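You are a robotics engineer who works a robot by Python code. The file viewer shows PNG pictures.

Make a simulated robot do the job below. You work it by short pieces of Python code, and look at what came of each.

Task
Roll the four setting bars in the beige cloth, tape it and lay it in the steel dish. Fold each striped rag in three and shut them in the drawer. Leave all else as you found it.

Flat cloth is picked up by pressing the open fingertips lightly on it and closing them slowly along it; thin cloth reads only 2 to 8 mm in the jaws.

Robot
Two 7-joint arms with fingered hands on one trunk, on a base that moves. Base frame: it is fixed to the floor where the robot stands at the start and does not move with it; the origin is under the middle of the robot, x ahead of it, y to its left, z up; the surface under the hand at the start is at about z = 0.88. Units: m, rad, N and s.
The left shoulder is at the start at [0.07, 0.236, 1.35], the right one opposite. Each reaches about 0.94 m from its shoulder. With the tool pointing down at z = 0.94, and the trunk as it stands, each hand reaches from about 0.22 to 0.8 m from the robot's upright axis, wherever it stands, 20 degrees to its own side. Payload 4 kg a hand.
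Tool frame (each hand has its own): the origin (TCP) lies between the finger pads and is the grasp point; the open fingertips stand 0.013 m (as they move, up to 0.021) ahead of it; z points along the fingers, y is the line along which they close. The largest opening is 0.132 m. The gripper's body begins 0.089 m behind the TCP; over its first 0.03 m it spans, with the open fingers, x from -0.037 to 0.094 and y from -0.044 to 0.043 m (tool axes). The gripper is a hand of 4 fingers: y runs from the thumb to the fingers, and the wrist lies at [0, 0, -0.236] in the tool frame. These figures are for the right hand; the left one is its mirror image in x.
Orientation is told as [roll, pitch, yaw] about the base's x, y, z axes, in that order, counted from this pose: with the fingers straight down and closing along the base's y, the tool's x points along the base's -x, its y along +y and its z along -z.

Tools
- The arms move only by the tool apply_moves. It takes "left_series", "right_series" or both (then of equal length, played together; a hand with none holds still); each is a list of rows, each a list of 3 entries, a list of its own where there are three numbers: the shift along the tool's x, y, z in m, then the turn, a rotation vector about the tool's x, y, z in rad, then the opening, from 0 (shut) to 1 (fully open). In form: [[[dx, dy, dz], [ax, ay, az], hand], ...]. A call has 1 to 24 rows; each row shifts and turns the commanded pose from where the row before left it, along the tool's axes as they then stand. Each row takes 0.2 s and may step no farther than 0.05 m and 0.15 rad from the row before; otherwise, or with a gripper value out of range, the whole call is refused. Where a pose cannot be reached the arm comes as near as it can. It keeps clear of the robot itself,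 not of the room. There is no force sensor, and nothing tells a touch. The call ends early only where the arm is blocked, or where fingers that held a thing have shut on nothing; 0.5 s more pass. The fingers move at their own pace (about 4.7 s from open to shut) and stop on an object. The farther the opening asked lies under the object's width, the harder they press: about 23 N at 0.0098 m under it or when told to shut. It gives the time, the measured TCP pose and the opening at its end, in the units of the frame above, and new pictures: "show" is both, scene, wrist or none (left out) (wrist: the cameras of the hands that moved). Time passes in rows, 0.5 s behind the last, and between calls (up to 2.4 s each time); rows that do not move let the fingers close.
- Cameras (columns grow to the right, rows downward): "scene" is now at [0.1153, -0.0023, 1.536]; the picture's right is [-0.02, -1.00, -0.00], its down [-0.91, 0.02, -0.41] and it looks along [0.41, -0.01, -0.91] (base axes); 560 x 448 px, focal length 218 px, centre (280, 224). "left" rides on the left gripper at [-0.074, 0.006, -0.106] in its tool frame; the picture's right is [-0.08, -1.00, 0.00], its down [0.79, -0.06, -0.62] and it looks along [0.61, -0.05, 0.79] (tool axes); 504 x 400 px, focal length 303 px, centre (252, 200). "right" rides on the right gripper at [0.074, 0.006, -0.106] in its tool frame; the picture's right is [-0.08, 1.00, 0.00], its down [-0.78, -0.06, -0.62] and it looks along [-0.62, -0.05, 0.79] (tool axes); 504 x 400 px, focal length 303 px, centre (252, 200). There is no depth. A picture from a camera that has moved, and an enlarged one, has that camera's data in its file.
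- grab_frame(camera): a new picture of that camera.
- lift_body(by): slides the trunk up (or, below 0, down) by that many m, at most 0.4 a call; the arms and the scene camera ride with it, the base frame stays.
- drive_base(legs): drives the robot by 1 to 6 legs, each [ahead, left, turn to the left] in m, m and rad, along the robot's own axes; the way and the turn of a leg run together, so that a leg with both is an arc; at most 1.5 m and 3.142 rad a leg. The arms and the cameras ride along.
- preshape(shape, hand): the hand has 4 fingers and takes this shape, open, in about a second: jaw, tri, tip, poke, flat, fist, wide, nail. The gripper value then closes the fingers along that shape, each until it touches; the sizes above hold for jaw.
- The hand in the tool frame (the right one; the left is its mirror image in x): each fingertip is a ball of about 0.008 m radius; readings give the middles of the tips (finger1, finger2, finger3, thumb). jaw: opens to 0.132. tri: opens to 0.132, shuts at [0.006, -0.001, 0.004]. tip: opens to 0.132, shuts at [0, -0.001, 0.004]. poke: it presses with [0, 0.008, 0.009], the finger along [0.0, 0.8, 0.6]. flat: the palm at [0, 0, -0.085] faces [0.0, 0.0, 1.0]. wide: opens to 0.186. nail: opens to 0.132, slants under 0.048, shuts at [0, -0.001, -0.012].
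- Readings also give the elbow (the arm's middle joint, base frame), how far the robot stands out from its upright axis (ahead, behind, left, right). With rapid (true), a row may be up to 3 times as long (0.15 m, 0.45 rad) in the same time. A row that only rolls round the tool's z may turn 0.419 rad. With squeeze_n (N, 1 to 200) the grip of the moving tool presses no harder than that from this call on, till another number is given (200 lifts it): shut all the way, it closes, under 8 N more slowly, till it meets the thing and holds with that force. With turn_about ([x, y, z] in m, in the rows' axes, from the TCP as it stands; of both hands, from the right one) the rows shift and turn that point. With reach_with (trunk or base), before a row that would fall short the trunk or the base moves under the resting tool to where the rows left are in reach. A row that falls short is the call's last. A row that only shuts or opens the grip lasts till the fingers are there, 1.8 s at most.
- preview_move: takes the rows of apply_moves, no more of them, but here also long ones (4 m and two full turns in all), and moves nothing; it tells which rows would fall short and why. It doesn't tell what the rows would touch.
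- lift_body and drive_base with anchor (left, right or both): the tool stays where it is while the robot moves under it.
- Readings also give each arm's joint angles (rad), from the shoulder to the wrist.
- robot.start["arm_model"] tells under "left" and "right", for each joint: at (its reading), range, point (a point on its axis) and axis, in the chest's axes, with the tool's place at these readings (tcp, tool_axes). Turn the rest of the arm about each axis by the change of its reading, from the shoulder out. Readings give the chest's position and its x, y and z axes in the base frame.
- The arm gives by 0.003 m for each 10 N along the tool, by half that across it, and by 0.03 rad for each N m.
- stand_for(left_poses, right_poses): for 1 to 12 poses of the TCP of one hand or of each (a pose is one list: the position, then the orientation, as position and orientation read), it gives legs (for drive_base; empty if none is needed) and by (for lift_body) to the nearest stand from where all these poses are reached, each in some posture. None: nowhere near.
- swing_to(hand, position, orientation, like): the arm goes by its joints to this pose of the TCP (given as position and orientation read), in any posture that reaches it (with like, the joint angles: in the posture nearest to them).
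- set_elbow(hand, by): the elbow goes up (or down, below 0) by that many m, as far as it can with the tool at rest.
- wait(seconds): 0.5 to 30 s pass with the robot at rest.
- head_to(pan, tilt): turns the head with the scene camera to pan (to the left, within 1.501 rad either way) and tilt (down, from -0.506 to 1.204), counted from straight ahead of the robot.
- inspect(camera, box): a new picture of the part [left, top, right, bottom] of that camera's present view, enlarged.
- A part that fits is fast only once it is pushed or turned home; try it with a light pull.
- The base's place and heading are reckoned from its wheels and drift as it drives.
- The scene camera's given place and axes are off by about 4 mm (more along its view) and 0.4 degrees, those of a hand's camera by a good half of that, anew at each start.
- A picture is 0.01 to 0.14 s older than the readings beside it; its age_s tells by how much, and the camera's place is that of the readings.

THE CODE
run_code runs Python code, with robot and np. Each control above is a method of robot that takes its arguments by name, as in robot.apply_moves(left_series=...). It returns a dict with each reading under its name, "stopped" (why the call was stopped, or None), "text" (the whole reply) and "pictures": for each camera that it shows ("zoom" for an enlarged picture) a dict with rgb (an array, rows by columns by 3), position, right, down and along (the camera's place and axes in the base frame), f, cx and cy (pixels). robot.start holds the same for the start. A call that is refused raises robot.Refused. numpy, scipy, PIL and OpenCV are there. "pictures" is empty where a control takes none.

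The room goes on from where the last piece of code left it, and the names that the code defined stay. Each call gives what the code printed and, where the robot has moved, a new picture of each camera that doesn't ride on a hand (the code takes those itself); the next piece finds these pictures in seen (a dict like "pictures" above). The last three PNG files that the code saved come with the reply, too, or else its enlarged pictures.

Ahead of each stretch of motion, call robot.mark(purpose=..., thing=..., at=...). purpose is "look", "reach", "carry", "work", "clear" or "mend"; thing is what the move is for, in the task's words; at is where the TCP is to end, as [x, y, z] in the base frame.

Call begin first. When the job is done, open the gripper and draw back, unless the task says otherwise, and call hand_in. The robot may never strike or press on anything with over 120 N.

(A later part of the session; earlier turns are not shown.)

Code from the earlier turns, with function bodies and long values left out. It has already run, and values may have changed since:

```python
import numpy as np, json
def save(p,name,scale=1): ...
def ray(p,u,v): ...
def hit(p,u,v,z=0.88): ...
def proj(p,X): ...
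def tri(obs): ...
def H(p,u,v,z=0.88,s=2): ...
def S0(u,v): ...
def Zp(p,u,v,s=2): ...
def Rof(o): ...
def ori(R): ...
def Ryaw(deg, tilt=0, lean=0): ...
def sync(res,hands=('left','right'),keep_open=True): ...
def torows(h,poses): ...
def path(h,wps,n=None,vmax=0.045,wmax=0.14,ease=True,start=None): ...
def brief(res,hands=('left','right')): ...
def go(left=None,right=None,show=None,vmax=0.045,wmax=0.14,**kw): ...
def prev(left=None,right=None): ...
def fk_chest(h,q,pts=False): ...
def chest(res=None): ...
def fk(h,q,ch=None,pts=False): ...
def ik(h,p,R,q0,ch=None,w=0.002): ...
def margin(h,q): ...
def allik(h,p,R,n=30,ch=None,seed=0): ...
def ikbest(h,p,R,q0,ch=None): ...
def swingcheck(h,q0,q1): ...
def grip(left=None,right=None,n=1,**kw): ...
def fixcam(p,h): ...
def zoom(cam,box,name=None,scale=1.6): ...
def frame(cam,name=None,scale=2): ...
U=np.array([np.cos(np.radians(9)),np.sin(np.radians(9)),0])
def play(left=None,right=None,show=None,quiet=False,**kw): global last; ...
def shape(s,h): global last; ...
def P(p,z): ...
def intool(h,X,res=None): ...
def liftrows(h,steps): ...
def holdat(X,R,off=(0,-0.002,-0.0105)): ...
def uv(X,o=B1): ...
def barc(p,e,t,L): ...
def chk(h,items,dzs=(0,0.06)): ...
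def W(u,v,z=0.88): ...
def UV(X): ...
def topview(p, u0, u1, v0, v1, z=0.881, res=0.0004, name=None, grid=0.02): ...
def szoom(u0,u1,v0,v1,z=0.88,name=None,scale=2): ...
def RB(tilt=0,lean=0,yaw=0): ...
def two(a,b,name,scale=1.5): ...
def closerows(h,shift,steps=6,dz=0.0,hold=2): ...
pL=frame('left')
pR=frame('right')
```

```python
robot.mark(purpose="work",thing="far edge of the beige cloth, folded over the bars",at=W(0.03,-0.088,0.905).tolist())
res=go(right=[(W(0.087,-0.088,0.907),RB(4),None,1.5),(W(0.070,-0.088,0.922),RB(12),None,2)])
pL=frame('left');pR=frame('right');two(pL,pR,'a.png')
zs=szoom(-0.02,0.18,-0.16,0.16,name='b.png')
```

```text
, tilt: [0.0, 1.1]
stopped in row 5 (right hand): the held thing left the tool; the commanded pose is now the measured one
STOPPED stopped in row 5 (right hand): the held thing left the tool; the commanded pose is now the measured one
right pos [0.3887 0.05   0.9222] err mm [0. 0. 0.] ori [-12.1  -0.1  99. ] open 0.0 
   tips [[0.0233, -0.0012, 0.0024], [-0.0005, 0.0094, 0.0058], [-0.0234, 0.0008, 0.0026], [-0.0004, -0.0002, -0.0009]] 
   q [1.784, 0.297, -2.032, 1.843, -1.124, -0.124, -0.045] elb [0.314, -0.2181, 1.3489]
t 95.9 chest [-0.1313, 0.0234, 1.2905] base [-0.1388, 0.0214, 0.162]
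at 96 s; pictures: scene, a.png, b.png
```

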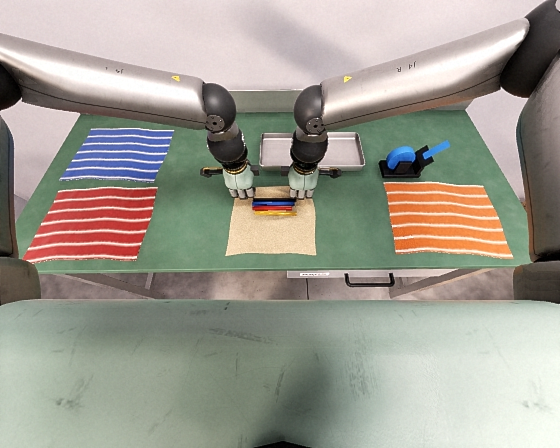

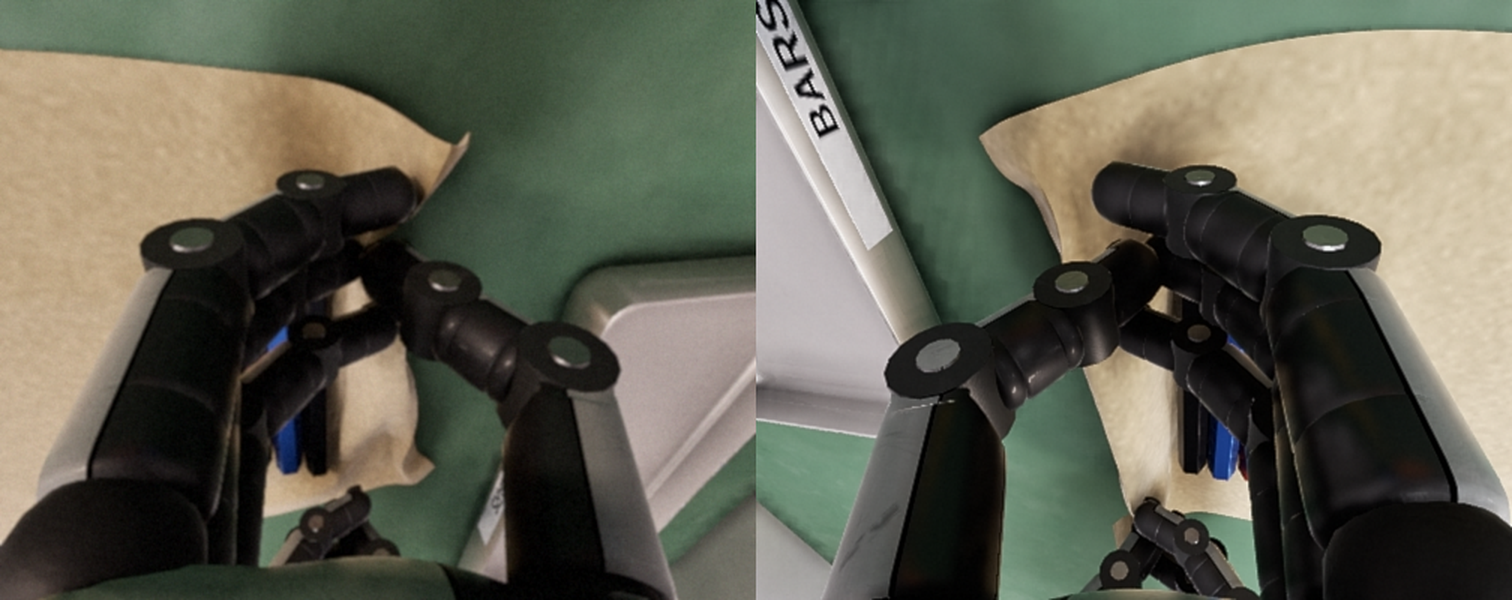

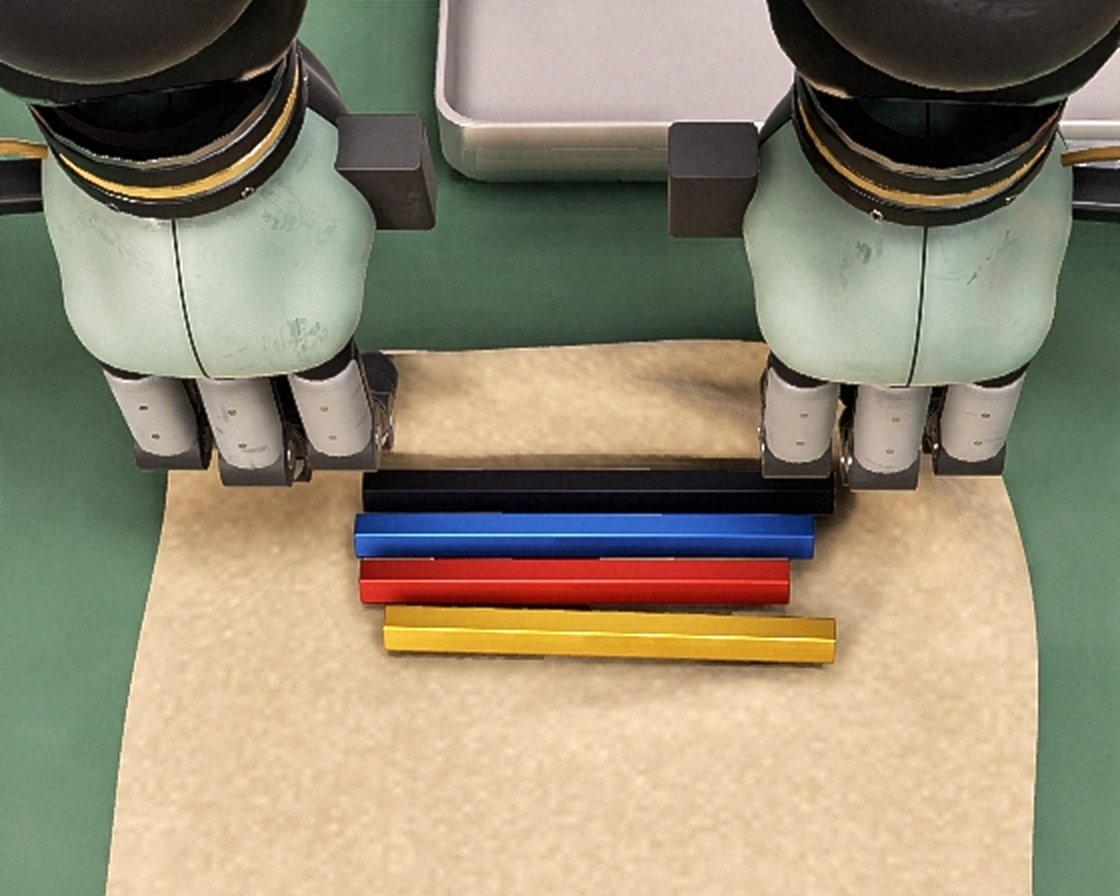

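```python
robot.mark(purpose="work",thing="far edge of the beige cloth, folded over the bars",at=W(0.03,0.088,0.91).tolist())
res=go(left=[(W(0.052,0.089,0.921),RB(20),None,2),(W(0.034,0.090,0.913),RB(28),None,2)],
       right=[(W(0.10,-0.08,0.935),RB(3),0.02,2),(W(0.125,-0.065,0.93),RB(0),0.02,2)])
pL=frame('left');pR=frame('right');two(pL,pR,'a.png')
zs=szoom(-0.02,0.18,-0.16,0.16,name='b.png')
```

```text
left pos [0.3259 0.2192 0.9138] err mm [ 0.4 -0.   0.8] ori [-28.2  -0.3  98.6] open 0.0 
   tips [[-0.0229, 0.0001, 0.0019], [0.0004, 0.0113, 0.0065], [0.0227, 0.0004, 0.0022], [-0.0003, -0.0027, 0.0009]] 
   q [1.751, 0.45, -2.115, 2.199, -1.154, -0.623, 0.108] elb [0.1908, 0.4442, 1.3329]
right pos [0.4391 0.0806 0.9303] err mm [-0.5  0.2  0.3] ori [-0.1  0.  98.9] open 0.0218 
   tips [[0.022, 0.0179, 0.0047], [0.0, 0.0177, 0.005], [-0.023, 0.0173, 0.005], [0.0001, -0.02, 0.0027]] 
   q [1.754, 0.141, -2.028, 1.374, -1.178, 0.255, -0.321] elb [0.3139, -0.163, 1.3401]
t 97.5 chest [-0.1313, 0.0235, 1.2905] base [-0.1388, 0.0214, 0.162]
at 98 s; pictures: scene, a.png, b.png
```

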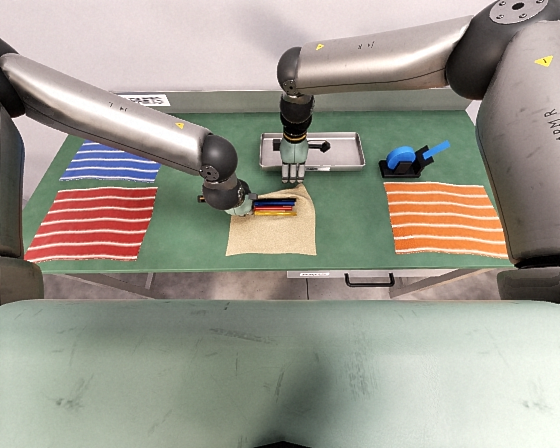

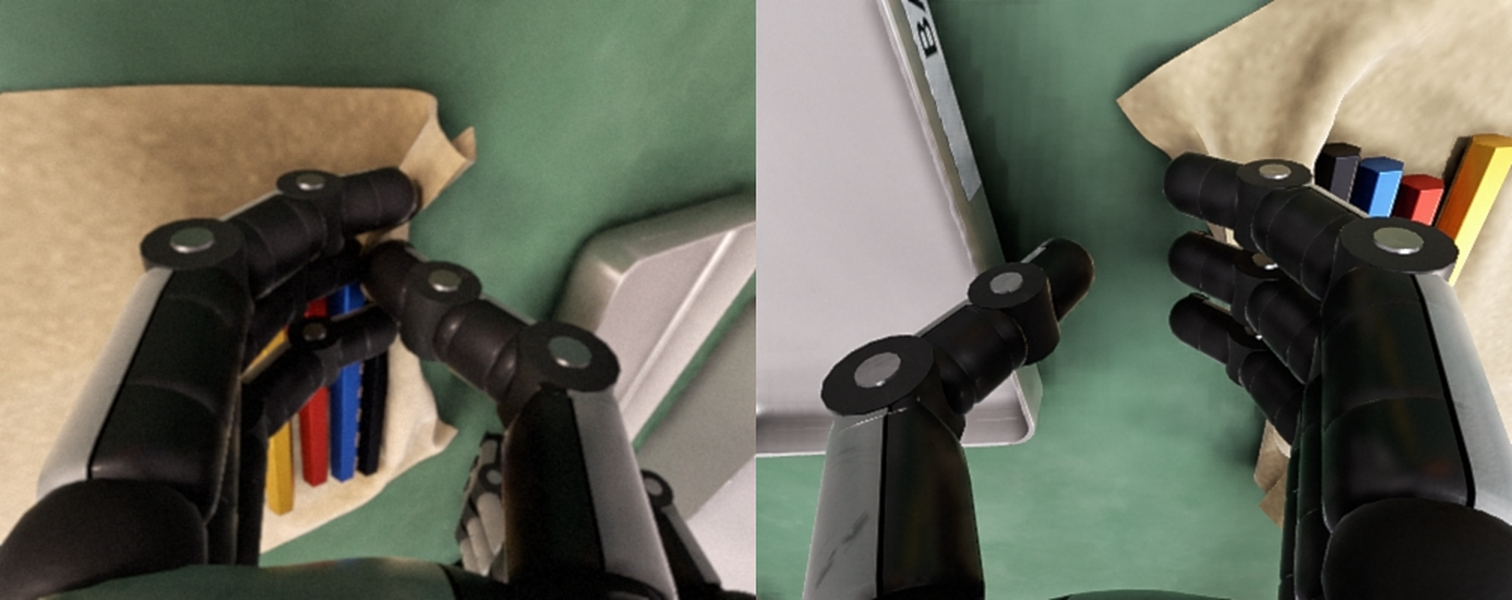

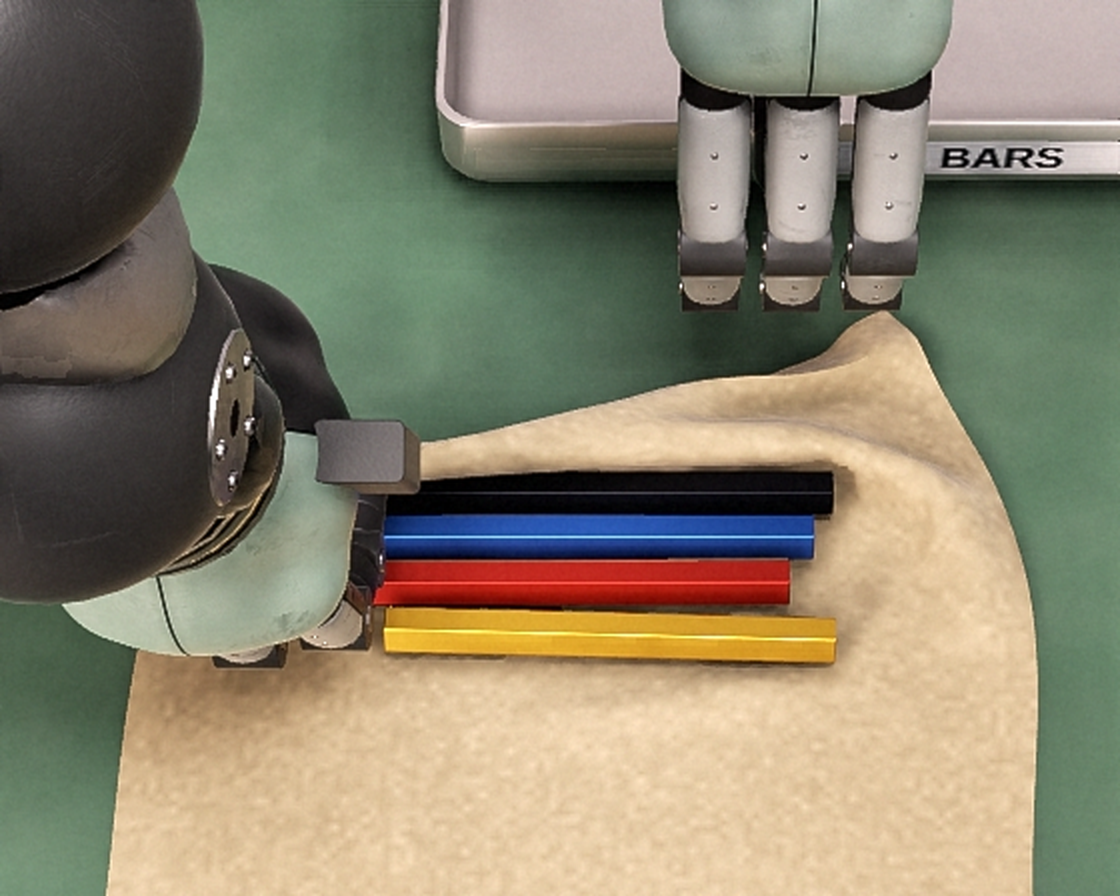

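```python
za=zoom('left',[230,240,340,327],'a.png',2);zb_=zoom('right',[220,0,420,159],'b.png',2)
zs=szoom(0.05,0.15,-0.15,-0.02,name='c.png')
```

```text
at 98 s; pictures: a.png, b.png, c.png
```

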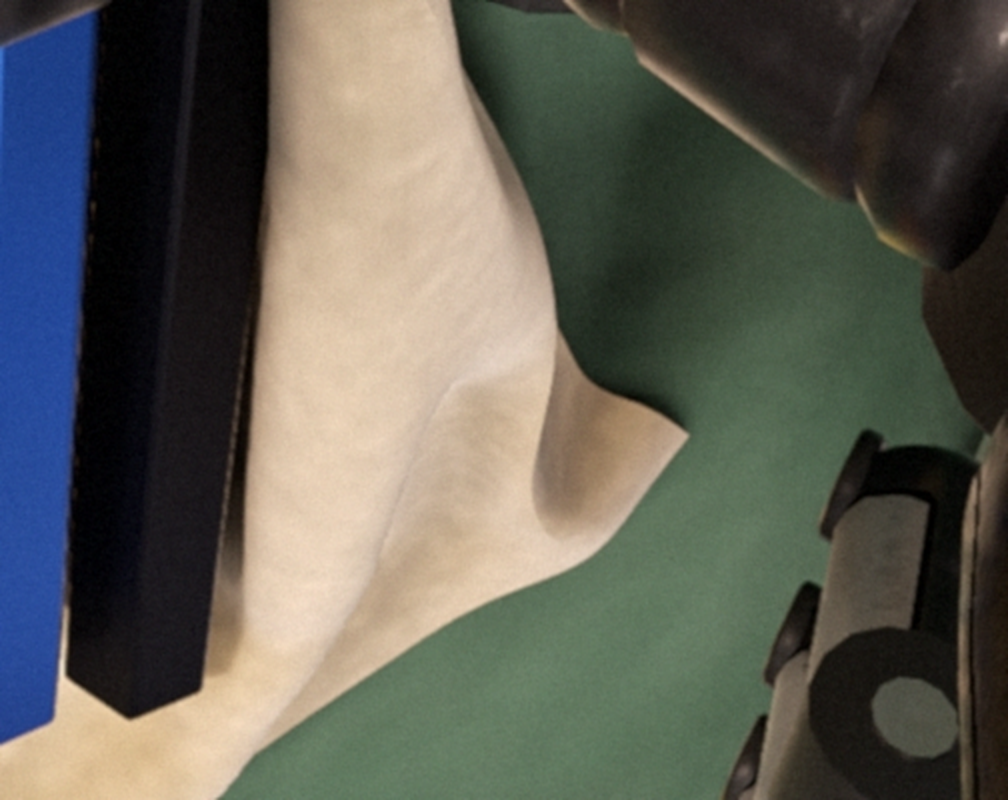

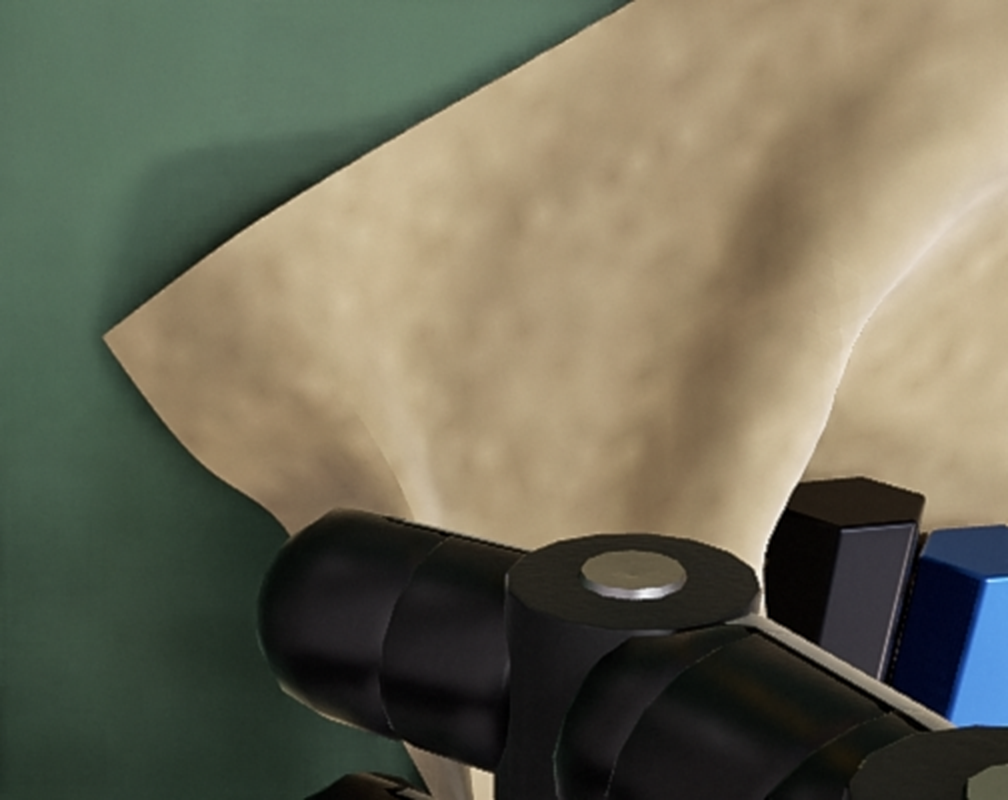

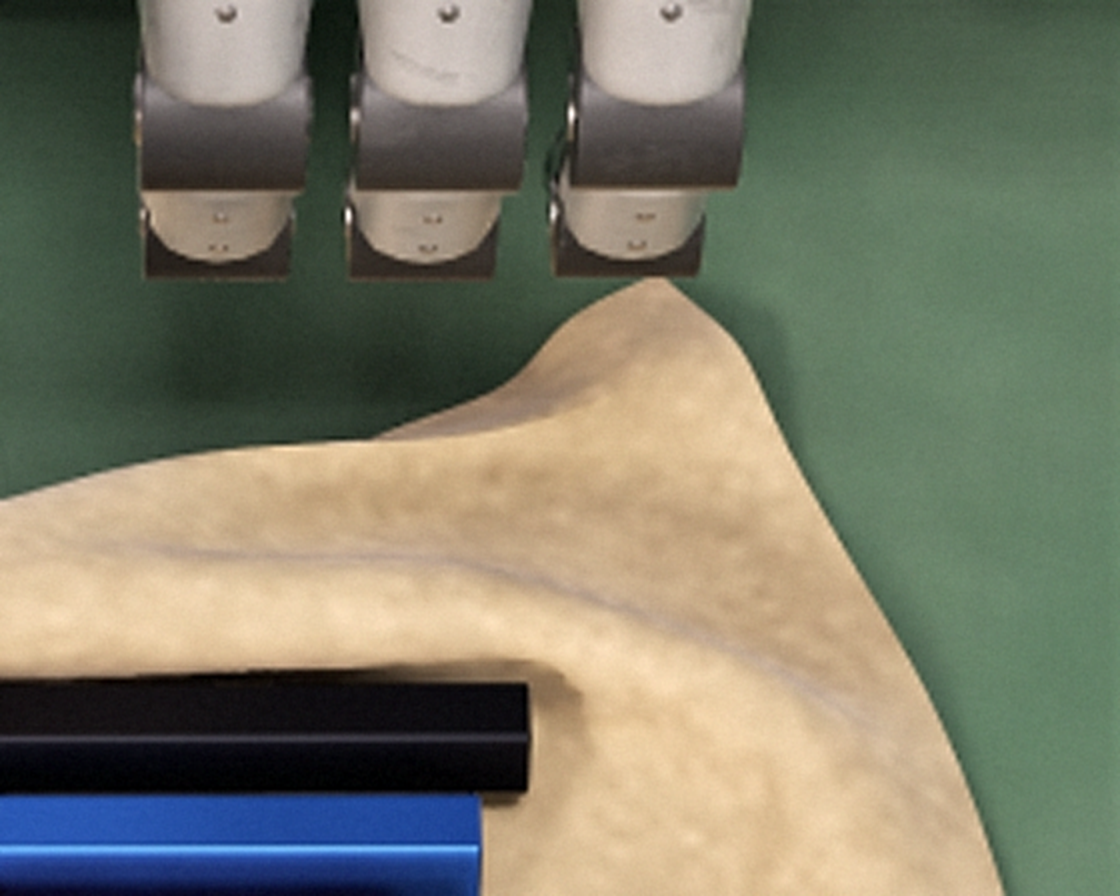

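```python
X,e=tri([Zp(za,690,435),Zp(zb_,103,337),Zp(zs,657,276)]);print('corner',UV(X),e)
X,e=tri([Zp(zb_,103,337),Zp(zs,657,276)]);print('corner',UV(X),e)
X,e=tri([Zp(za,455,383),Zp(zs,440,557)]);print('ridge1',UV(X),e)
for uu in (250,350,450):
    X,e=tri([Zp(za,555,310),Zp(zs,uu,440)]);print('ridge2',UV(X),e)
print('K end',UV(tri([Zp(za,132,718),Zp(zb_,840,528),Zp(zs,528,737)])[0]))
print([UV(H(zb_,*q,.881)) for q in((103,337),(200,460),(290,530),(635,0))])
```

```text
corner [ 0.1311 -0.0979  0.8728] [0.0042 0.0034 0.0028]
corner [ 0.1271 -0.0994  0.8783] [0.0008 0.0008]
ridge1 [ 0.098  -0.0726  0.8663] [0.0046 0.0046]
ridge2 [ 0.1023 -0.0488  0.8788] [0.0011 0.0011]
ridge2 [ 0.109  -0.0615  0.8708] [0.0018 0.0018]
ridge2 [ 0.1159 -0.0745  0.8627] [0.0026 0.0026]
K end [ 0.0548 -0.0788  0.8853]
[array([ 0.1273, -0.0993,  0.881 ]), array([ 0.1187, -0.0868,  0.881 ]), array([ 0.1099, -0.0789,  0.881 ]), array([ 0.0791, -0.1228,  0.881 ])]
at 98 s; pictures: none, as the robot has not moved
```

```python
robot.mark(purpose="mend",thing="far right corner of the beige cloth",at=W(0.093,-0.099,0.893).tolist())
shape('tip','right')
res=go(right=[(W(0.098,-0.096,0.922),RB(-2),0.035,14),(W(0.0935,-0.099,0.8925),RB(-2),0.035,5)])
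pL=frame('left');pR=frame('right');two(pL,pR,'a.png')
zoom('right',[150,70,390,260],'b.png',2)
```

```text
right pos [0.4142 0.0426 0.8946] err mm [0.4 0.8 2.1] ori [ 1.7  0.  98.8] open 0.0352 
   tips [[0.0229, 0.1019, -0.012], [-0.0001, 0.0252, 0.0062], [-0.0229, 0.1028, -0.0124], [-0.0002, -0.0273, 0.0034]] 
   q [1.702, 0.246, -2.042, 1.499, -1.148, 0.182, -0.305] elb [0.3181, -0.1989, 1.3213]
t 102.8 chest [-0.1317, 0.0234, 1.2906] base [-0.1388, 0.0214, 0.162]
at 103 s; pictures: scene, a.png, b.png
```

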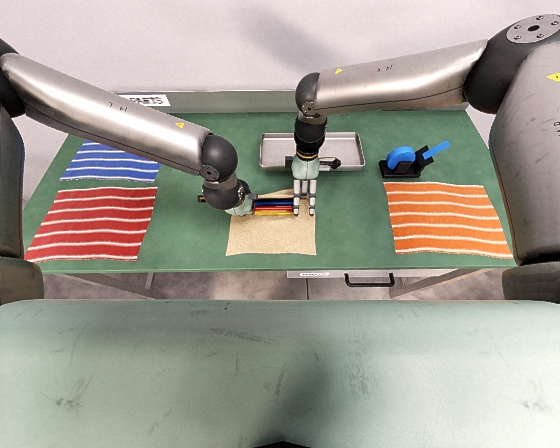

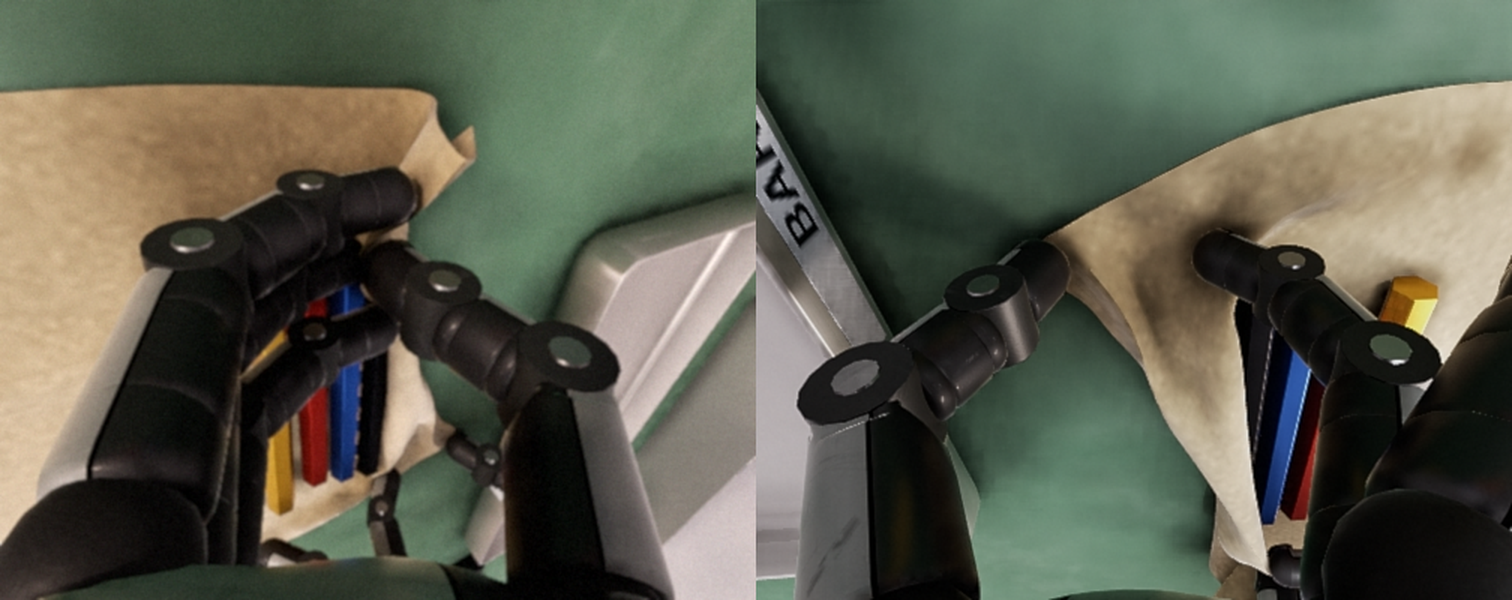

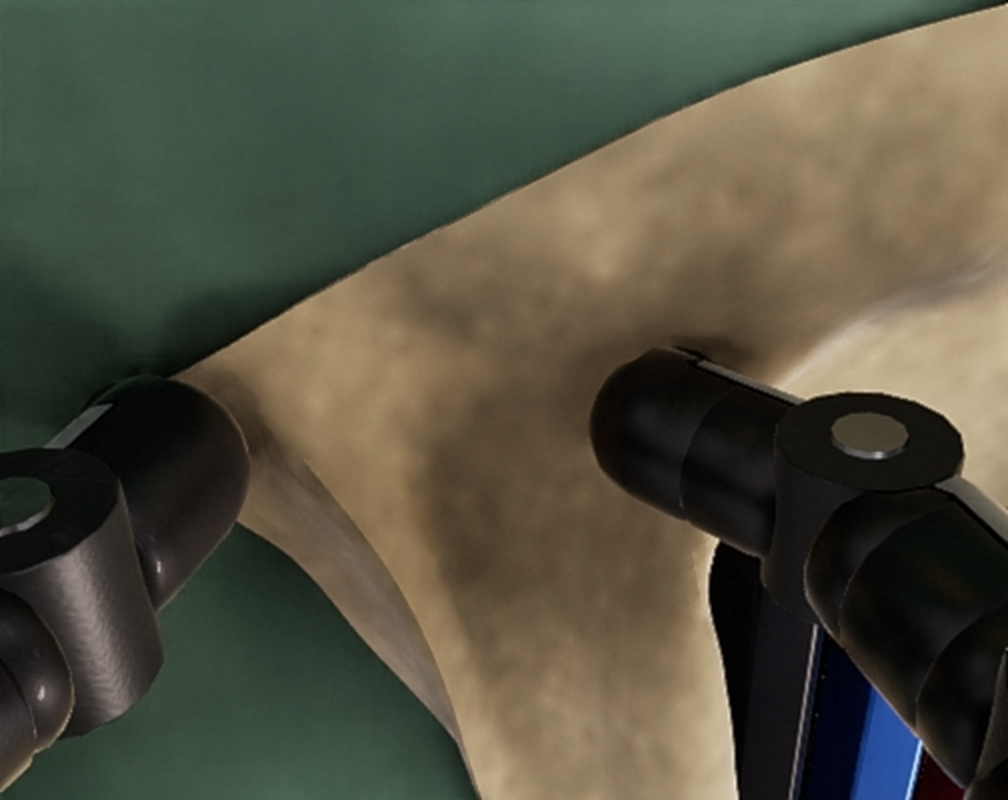

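```python
res=play(right=closerows('right',-U*0.015,steps=8,dz=0.0),squeeze_n=10)
pL=frame('left');pR=frame('right');two(pL,pR,'a.png')
zoom('right',[170,90,330,217],'b.png',2)
```

```text
right pos [0.3991 0.0396 0.8946] err mm [0.1 0.1 2.1] ori [ 1.8  0.1 98.8] open 0.0 
   tips [[0.0235, 0.1013, -0.0106], [0.0008, 0.0047, 0.0059], [-0.022, 0.1028, -0.0111], [0.0, -0.0073, 0.0032]] 
   q [1.719, 0.262, -2.053, 1.571, -1.136, 0.171, -0.257] elb [0.3181, -0.205, 1.325]
t 105.2 chest [-0.1319, 0.0237, 1.288] base [-0.1388, 0.0214, 0.162]
at 105 s; pictures: scene, a.png, b.png
```

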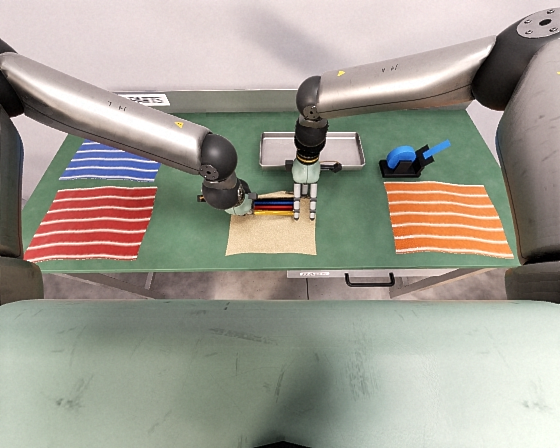

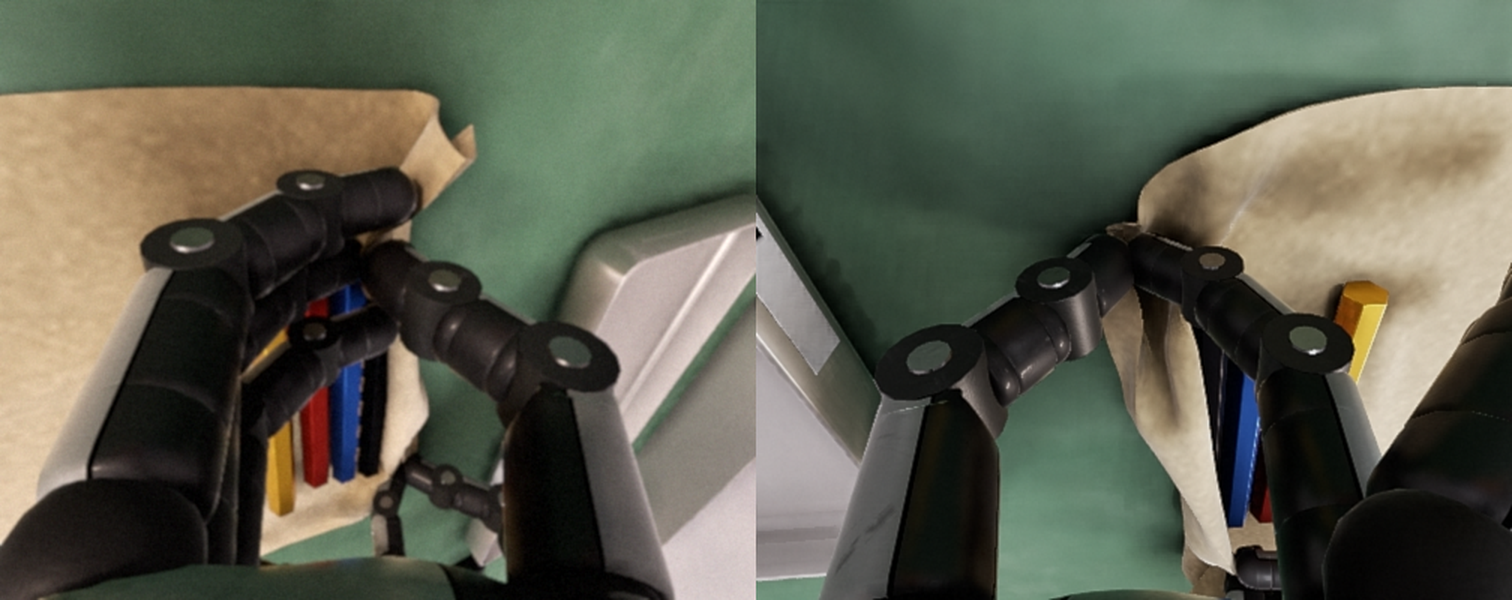

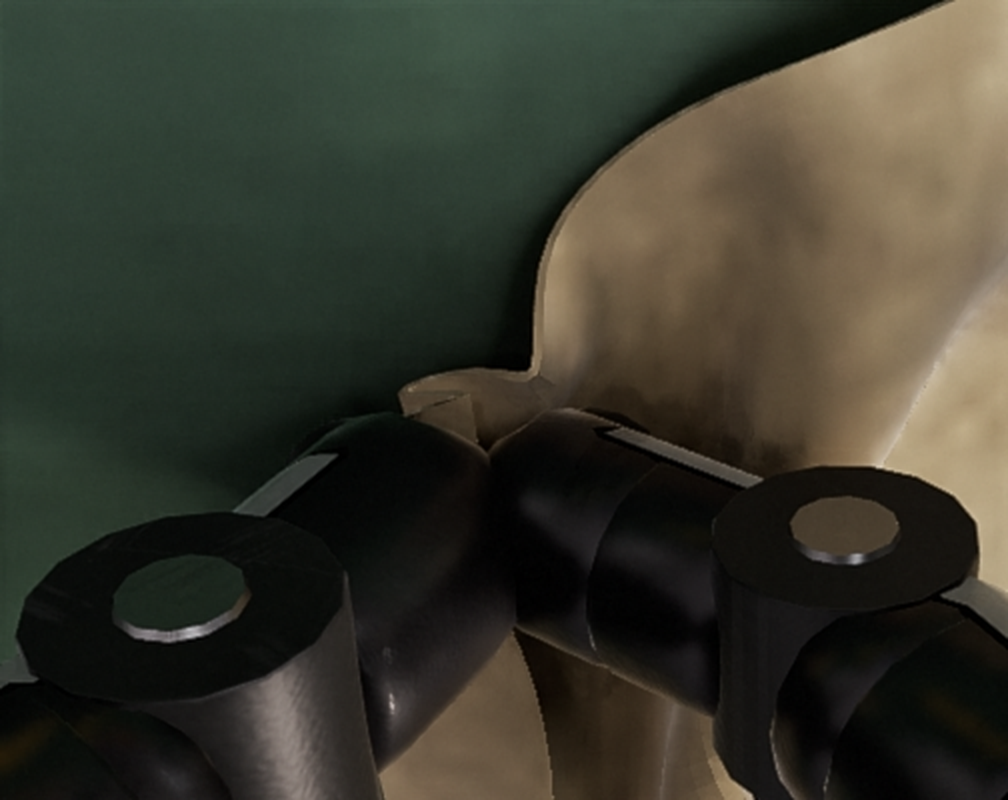

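```python
res=go(right=[(W(0.075,-0.100,0.903),RB(3),None,1.5),(W(0.064,-0.101,0.911),RB(10),None,1.5)])
pL=frame('left');pR=frame('right');two(pL,pR,'a.png')
zoom('right',[170,90,330,217],'b.png',2)
zs=szoom(-0.02,0.18,-0.16,0.16,name='c.png')
```

```text
right pos [0.3843 0.0353 0.9111] err mm [-0.7  0.   0.1] ori [-10.2   0.   99. ] open 0.0 
   tips [[0.0232, 0.0783, 0.0023], [0.0008, 0.0047, 0.0059], [-0.0227, 0.0855, 0.0006], [0.0, -0.0073, 0.0032]] 
   q [1.766, 0.332, -2.04, 1.848, -1.121, -0.112, -0.073] elb [0.3141, -0.229, 1.3402]
t 106.5 chest [-0.1314, 0.0237, 1.288] base [-0.1388, 0.0214, 0.162]
at 107 s; pictures: scene, a.png, b.png, c.png
```

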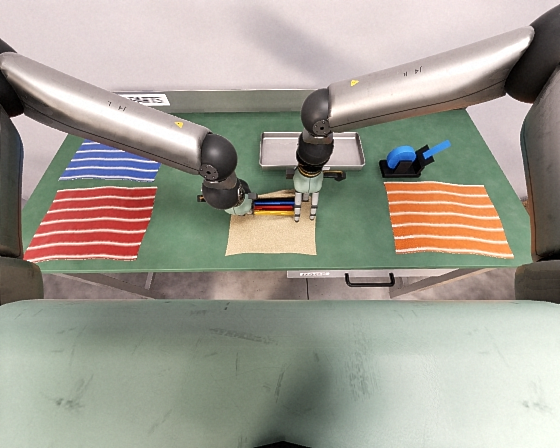

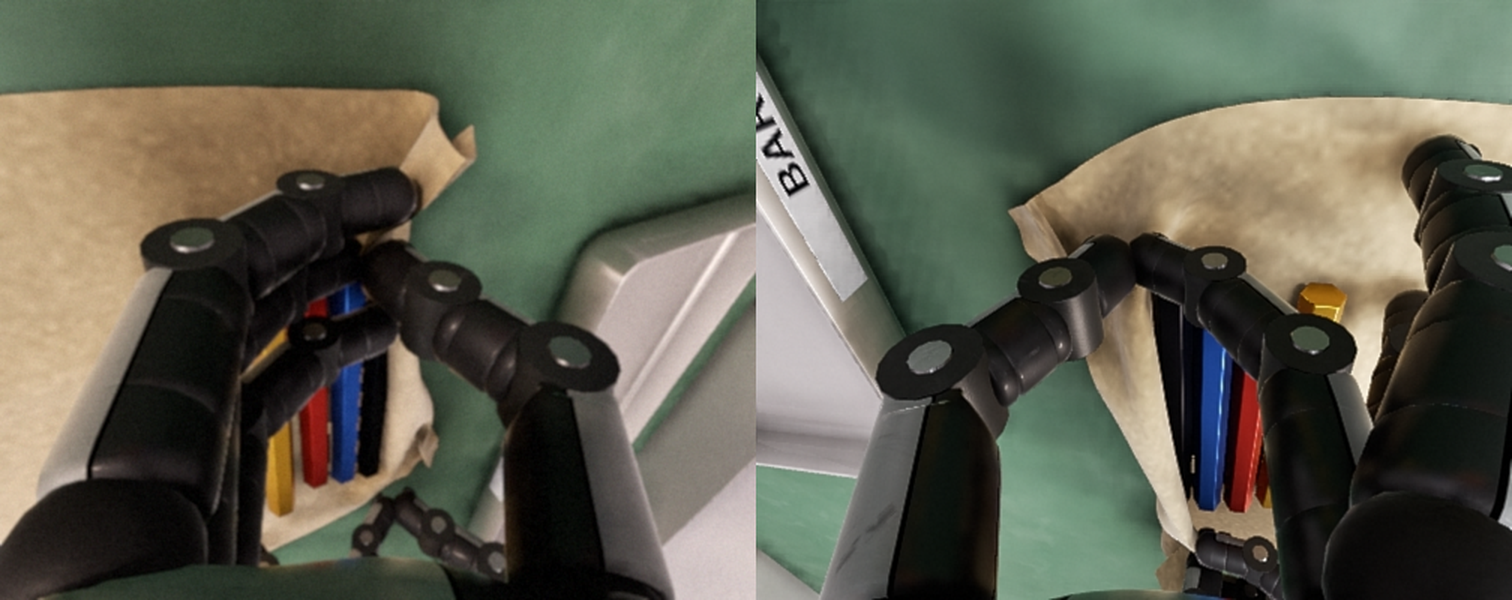

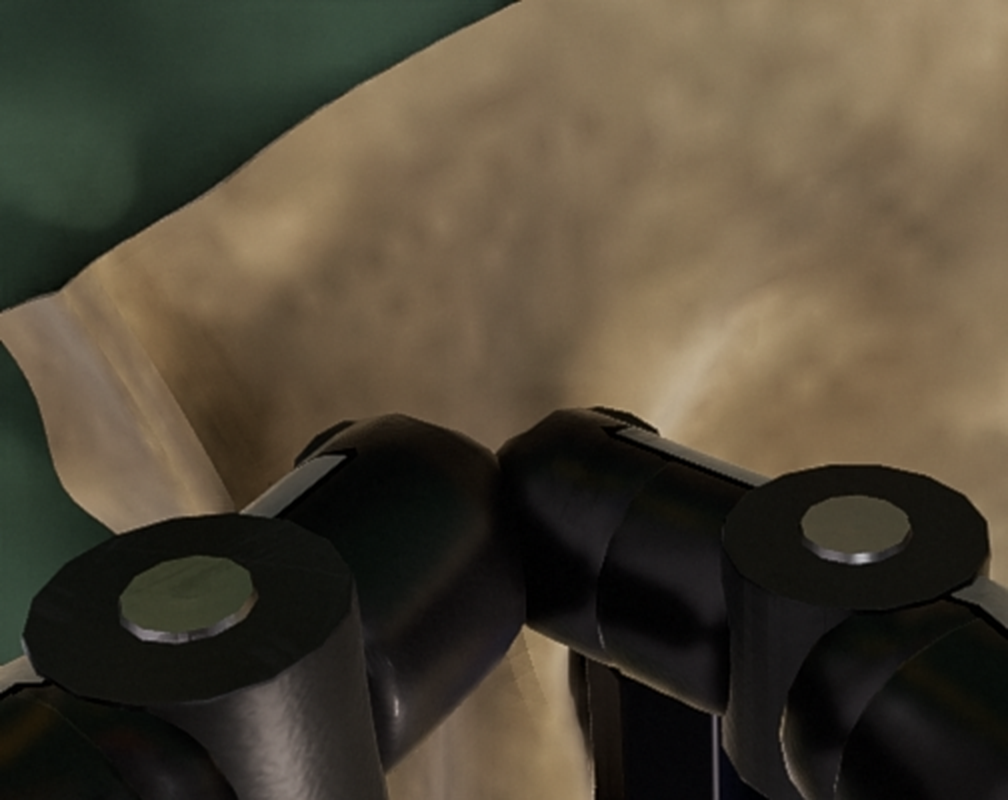

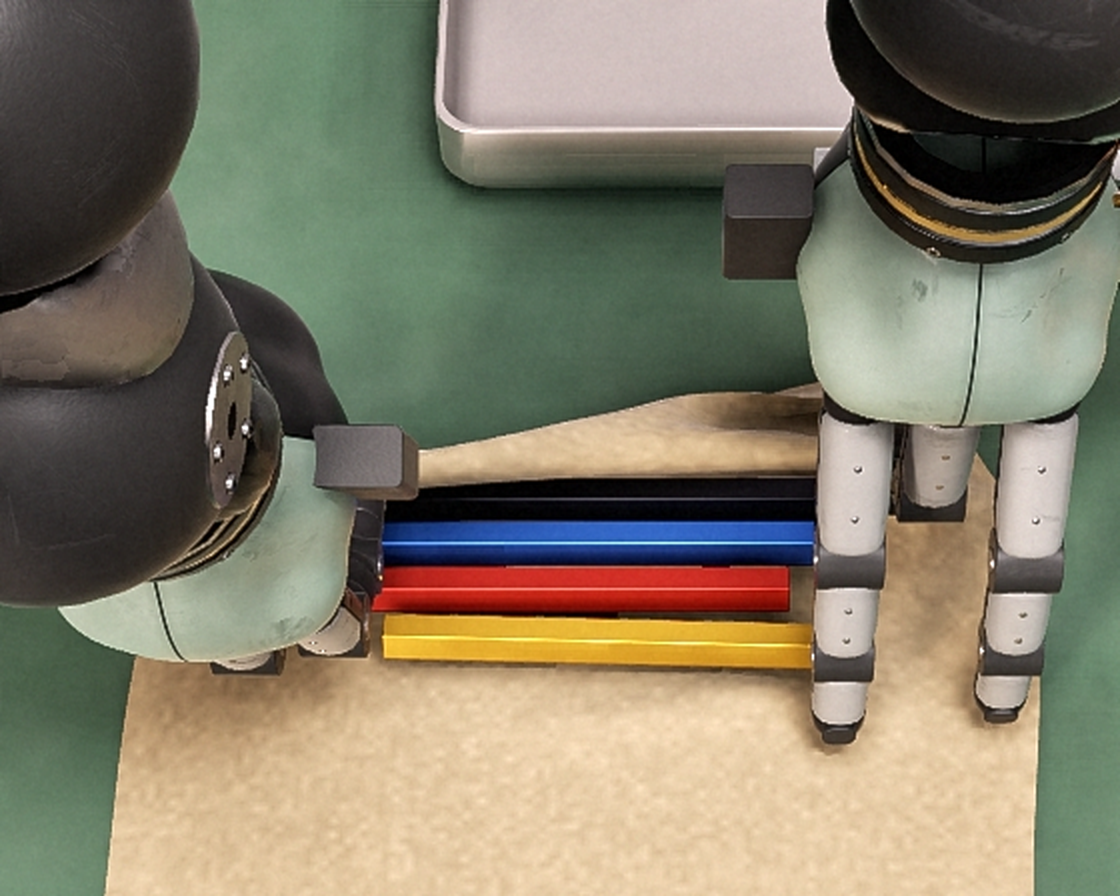

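```python
za=zoom('left',[225,245,325,324],'a.png',2);zb_=zoom('right',[140,100,300,227],'b.png',2);zc=zoom('right',[200,220,340,390],'c.png',2)
```

```text
at 107 s; pictures: a.png, b.png, c.png
```

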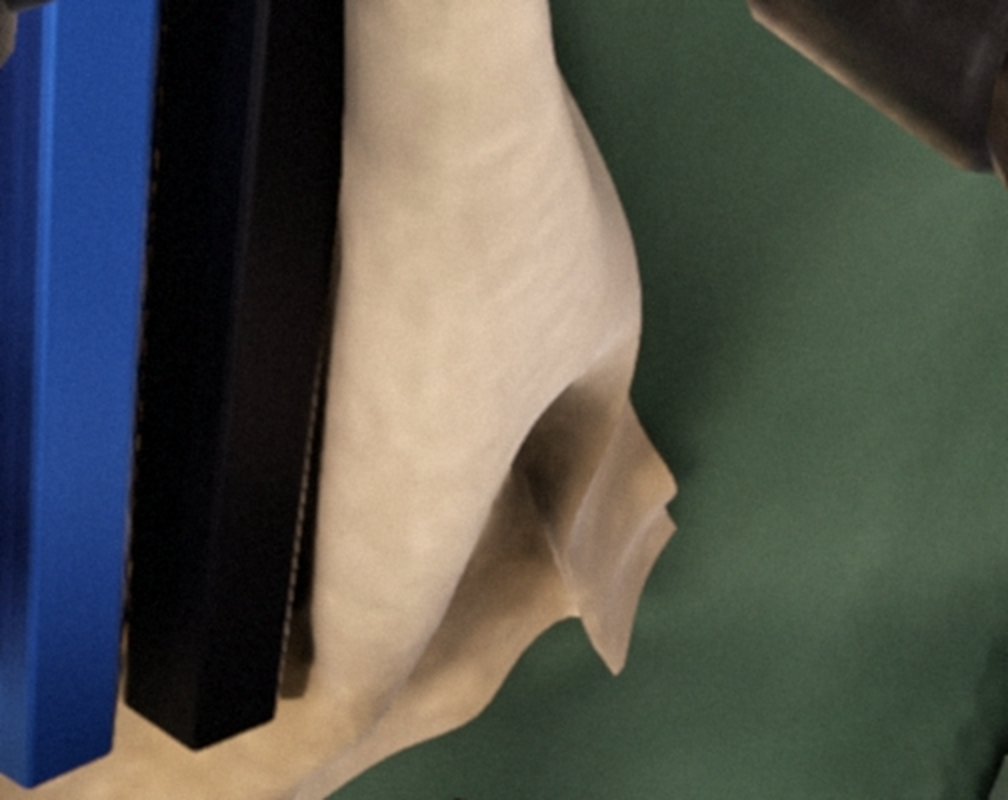

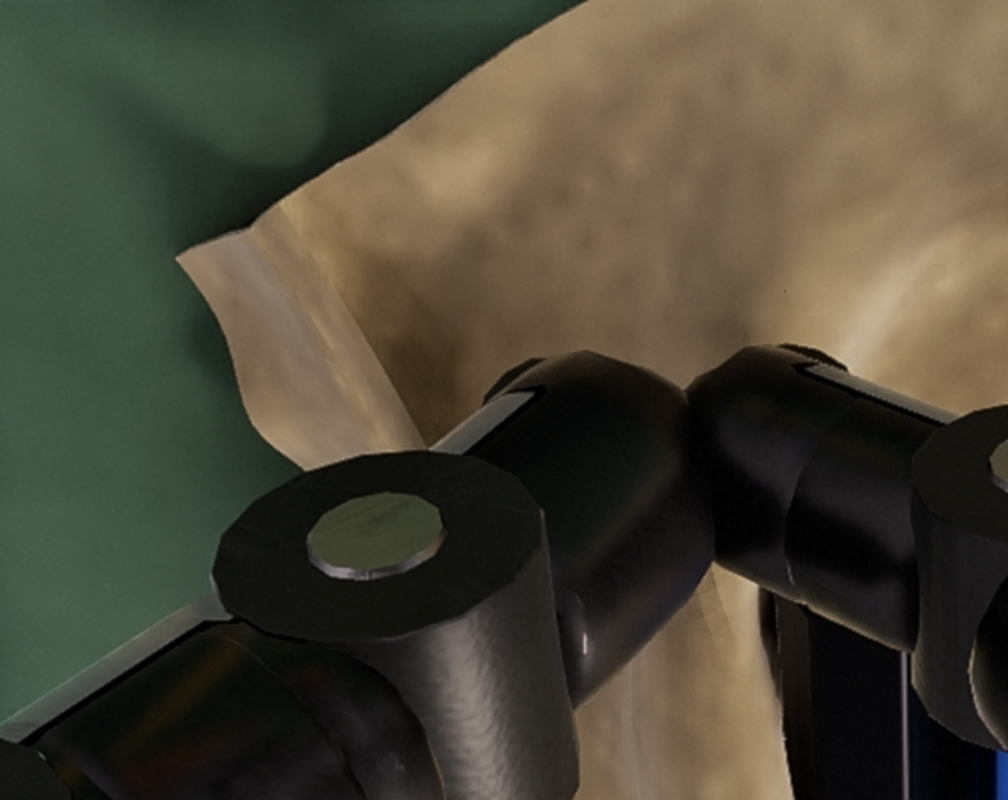

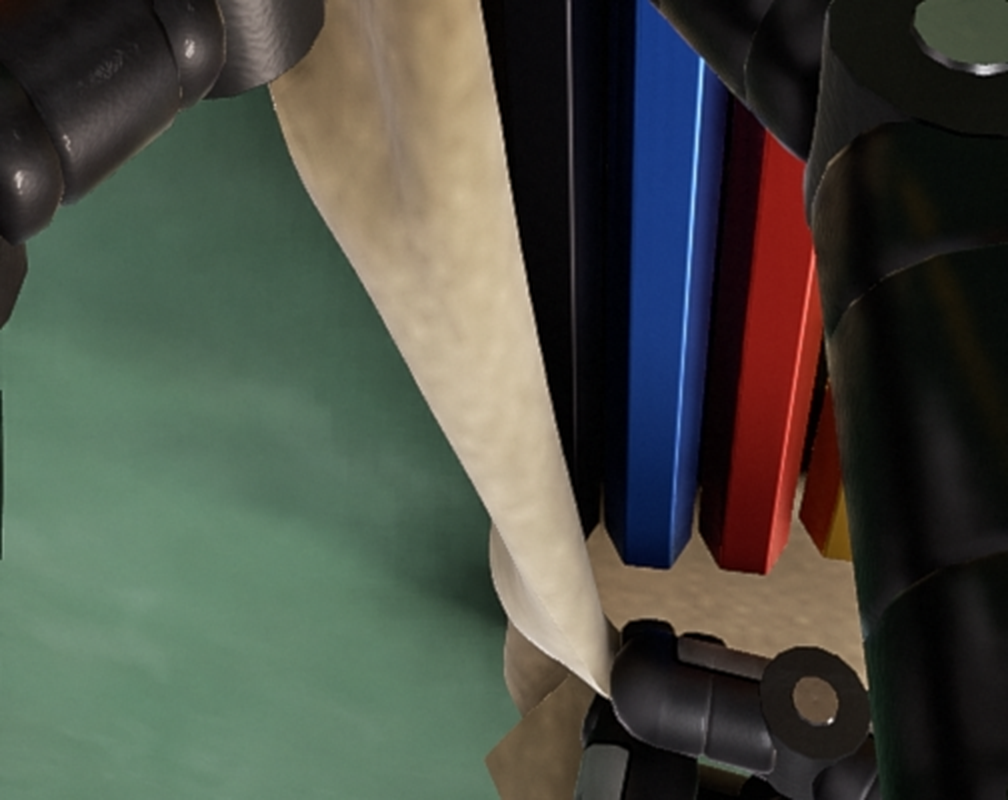

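```python
zs=szoom(0.03,0.14,-0.11,0.07,name='a.png')
def curvetri(pa,pts_a,pb,curve_b,zr=(0.875,0.94)):
    cb=np.array(curve_b,float)/2
    dense=np.vstack([np.linspace(cb[i],cb[i+1],40) for i in range(len(cb)-1)])
    for (a,b) in pts_a:
        best=None
        for z in np.arange(zr[0],zr[1],0.0005):
            X=hit(pa,a/2,b/2,z);d=np.linalg.norm(dense-proj(pb,X),axis=1).min()
            if best is None or d<best[0]: best=(d,X)
        print((a,b),UV(best[1]),round(best[0],1))
```

```text
at 107 s; pictures: a.png
```

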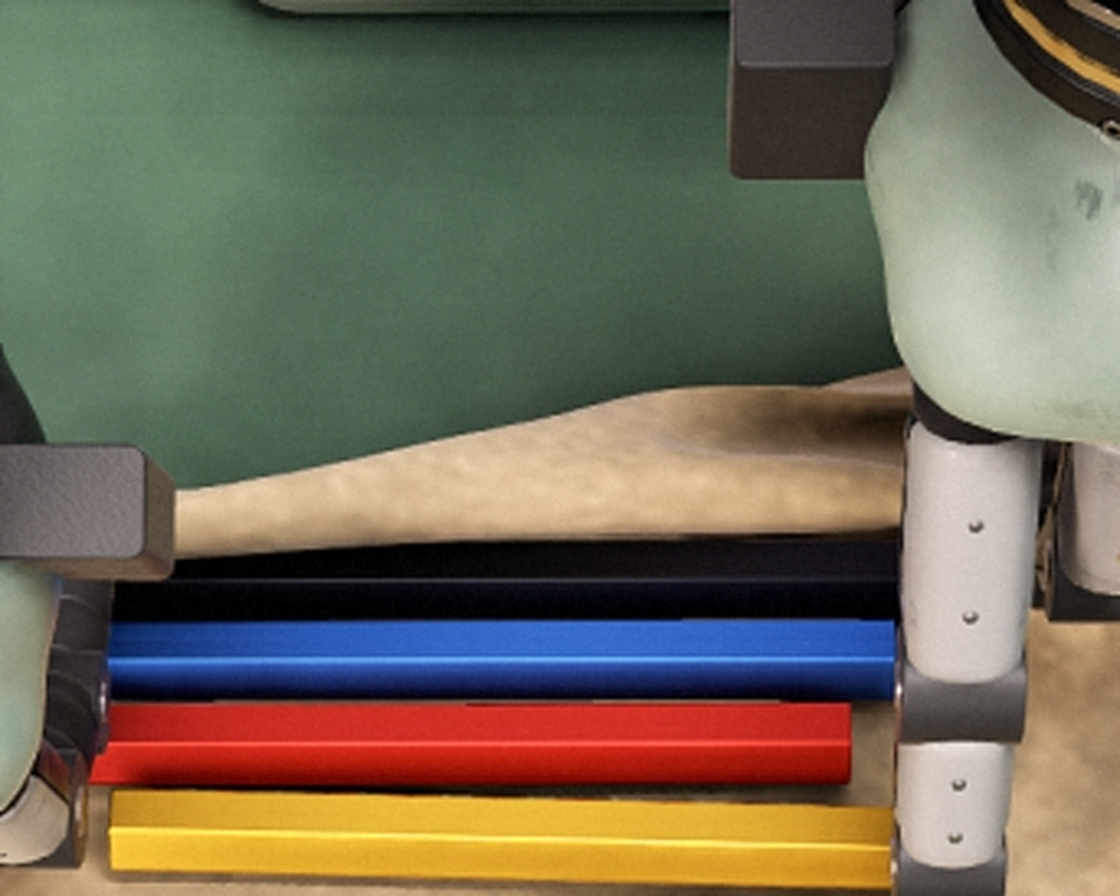

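```python
cs=[(178,490),(300,470),(400,448),(500,425),(600,400),(680,387),(760,385),(825,385),(900,368)]
curvetri(zc,[(272,90),(290,150),(320,210),(370,290),(420,385),(460,460),(490,520)],zs,cs)
print('left cam')
curvetri(za,[(552,30),(580,115),(620,200),(640,290),(631,390)],zs,cs)
```

```text
(272, 90) [ 0.0974 -0.0269  0.875 ] 2.4
(290, 150) [ 0.0921 -0.0262  0.8855] 8.1
(320, 210) [ 0.0854 -0.0261  0.8955] 9.4
(370, 290) [ 0.0761 -0.0263  0.9075] 7.5
(420, 385) [ 0.0674 -0.0261  0.92  ] 8.6
(460, 460) [ 0.0612 -0.0263  0.929 ] 9.2
(490, 520) [ 0.0569 -0.0262  0.9355] 10.3
left cam
(552, 30) [0.0792 0.0035 0.8865] 0.1
(580, 115) [ 0.0868 -0.0135  0.8825] 0.3
(620, 200) [ 0.0997 -0.0384  0.875 ] 2.2
(640, 290) [ 0.0968 -0.0399  0.883 ] 8.1
(631, 390) [ 0.0902 -0.0396  0.8915] 7.2
at 107 s; pictures: none, as the robot has not moved
```

```python
robot.mark(purpose="mend",thing="far flap of the beige cloth",at=W(0.185,-0.045,0.909).tolist())
res=go(right=[(W(0.08,-0.09,0.94),RB(10)),(W(0.15,-0.055,0.965),RB(12))],quiet=True)
shape('jaw','right')
FT=np.array([0,0.074,0.005])
def byf(u,v,z,R,off=FT): return W(u,v,z)-R@np.array(off)
Rs=RB(12)
res=go(right=[(byf(0.116,-0.046,0.915,Rs),Rs),(byf(0.114,-0.046,0.890,Rs),Rs,None,2)])
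pL=frame('left');pR=frame('right');two(pL,pR,'a.png')
za=zoom('left',[225,215,375,334],'b.png',2)
```

```text
right pos [0.4964 0.1084 0.91  ] err mm [ 0.1 -0.2 -0.3] ori [-11.9   0.2  98.8] open 0.1308 
   tips [[0.0231, 0.0742, 0.0047], [0.0007, 0.0735, 0.005], [-0.0226, 0.0739, 0.005], [-0.0003, -0.075, 0.0027]] 
   q [1.709, 0.073, -2.066, 1.265, -1.073, 0.072, -0.333] elb [0.3131, -0.1399, 1.3229]
t 110.7 chest [-0.1311, 0.0241, 1.2898] base [-0.1388, 0.0214, 0.162]
at 111 s; pictures: scene, a.png, b.png
```

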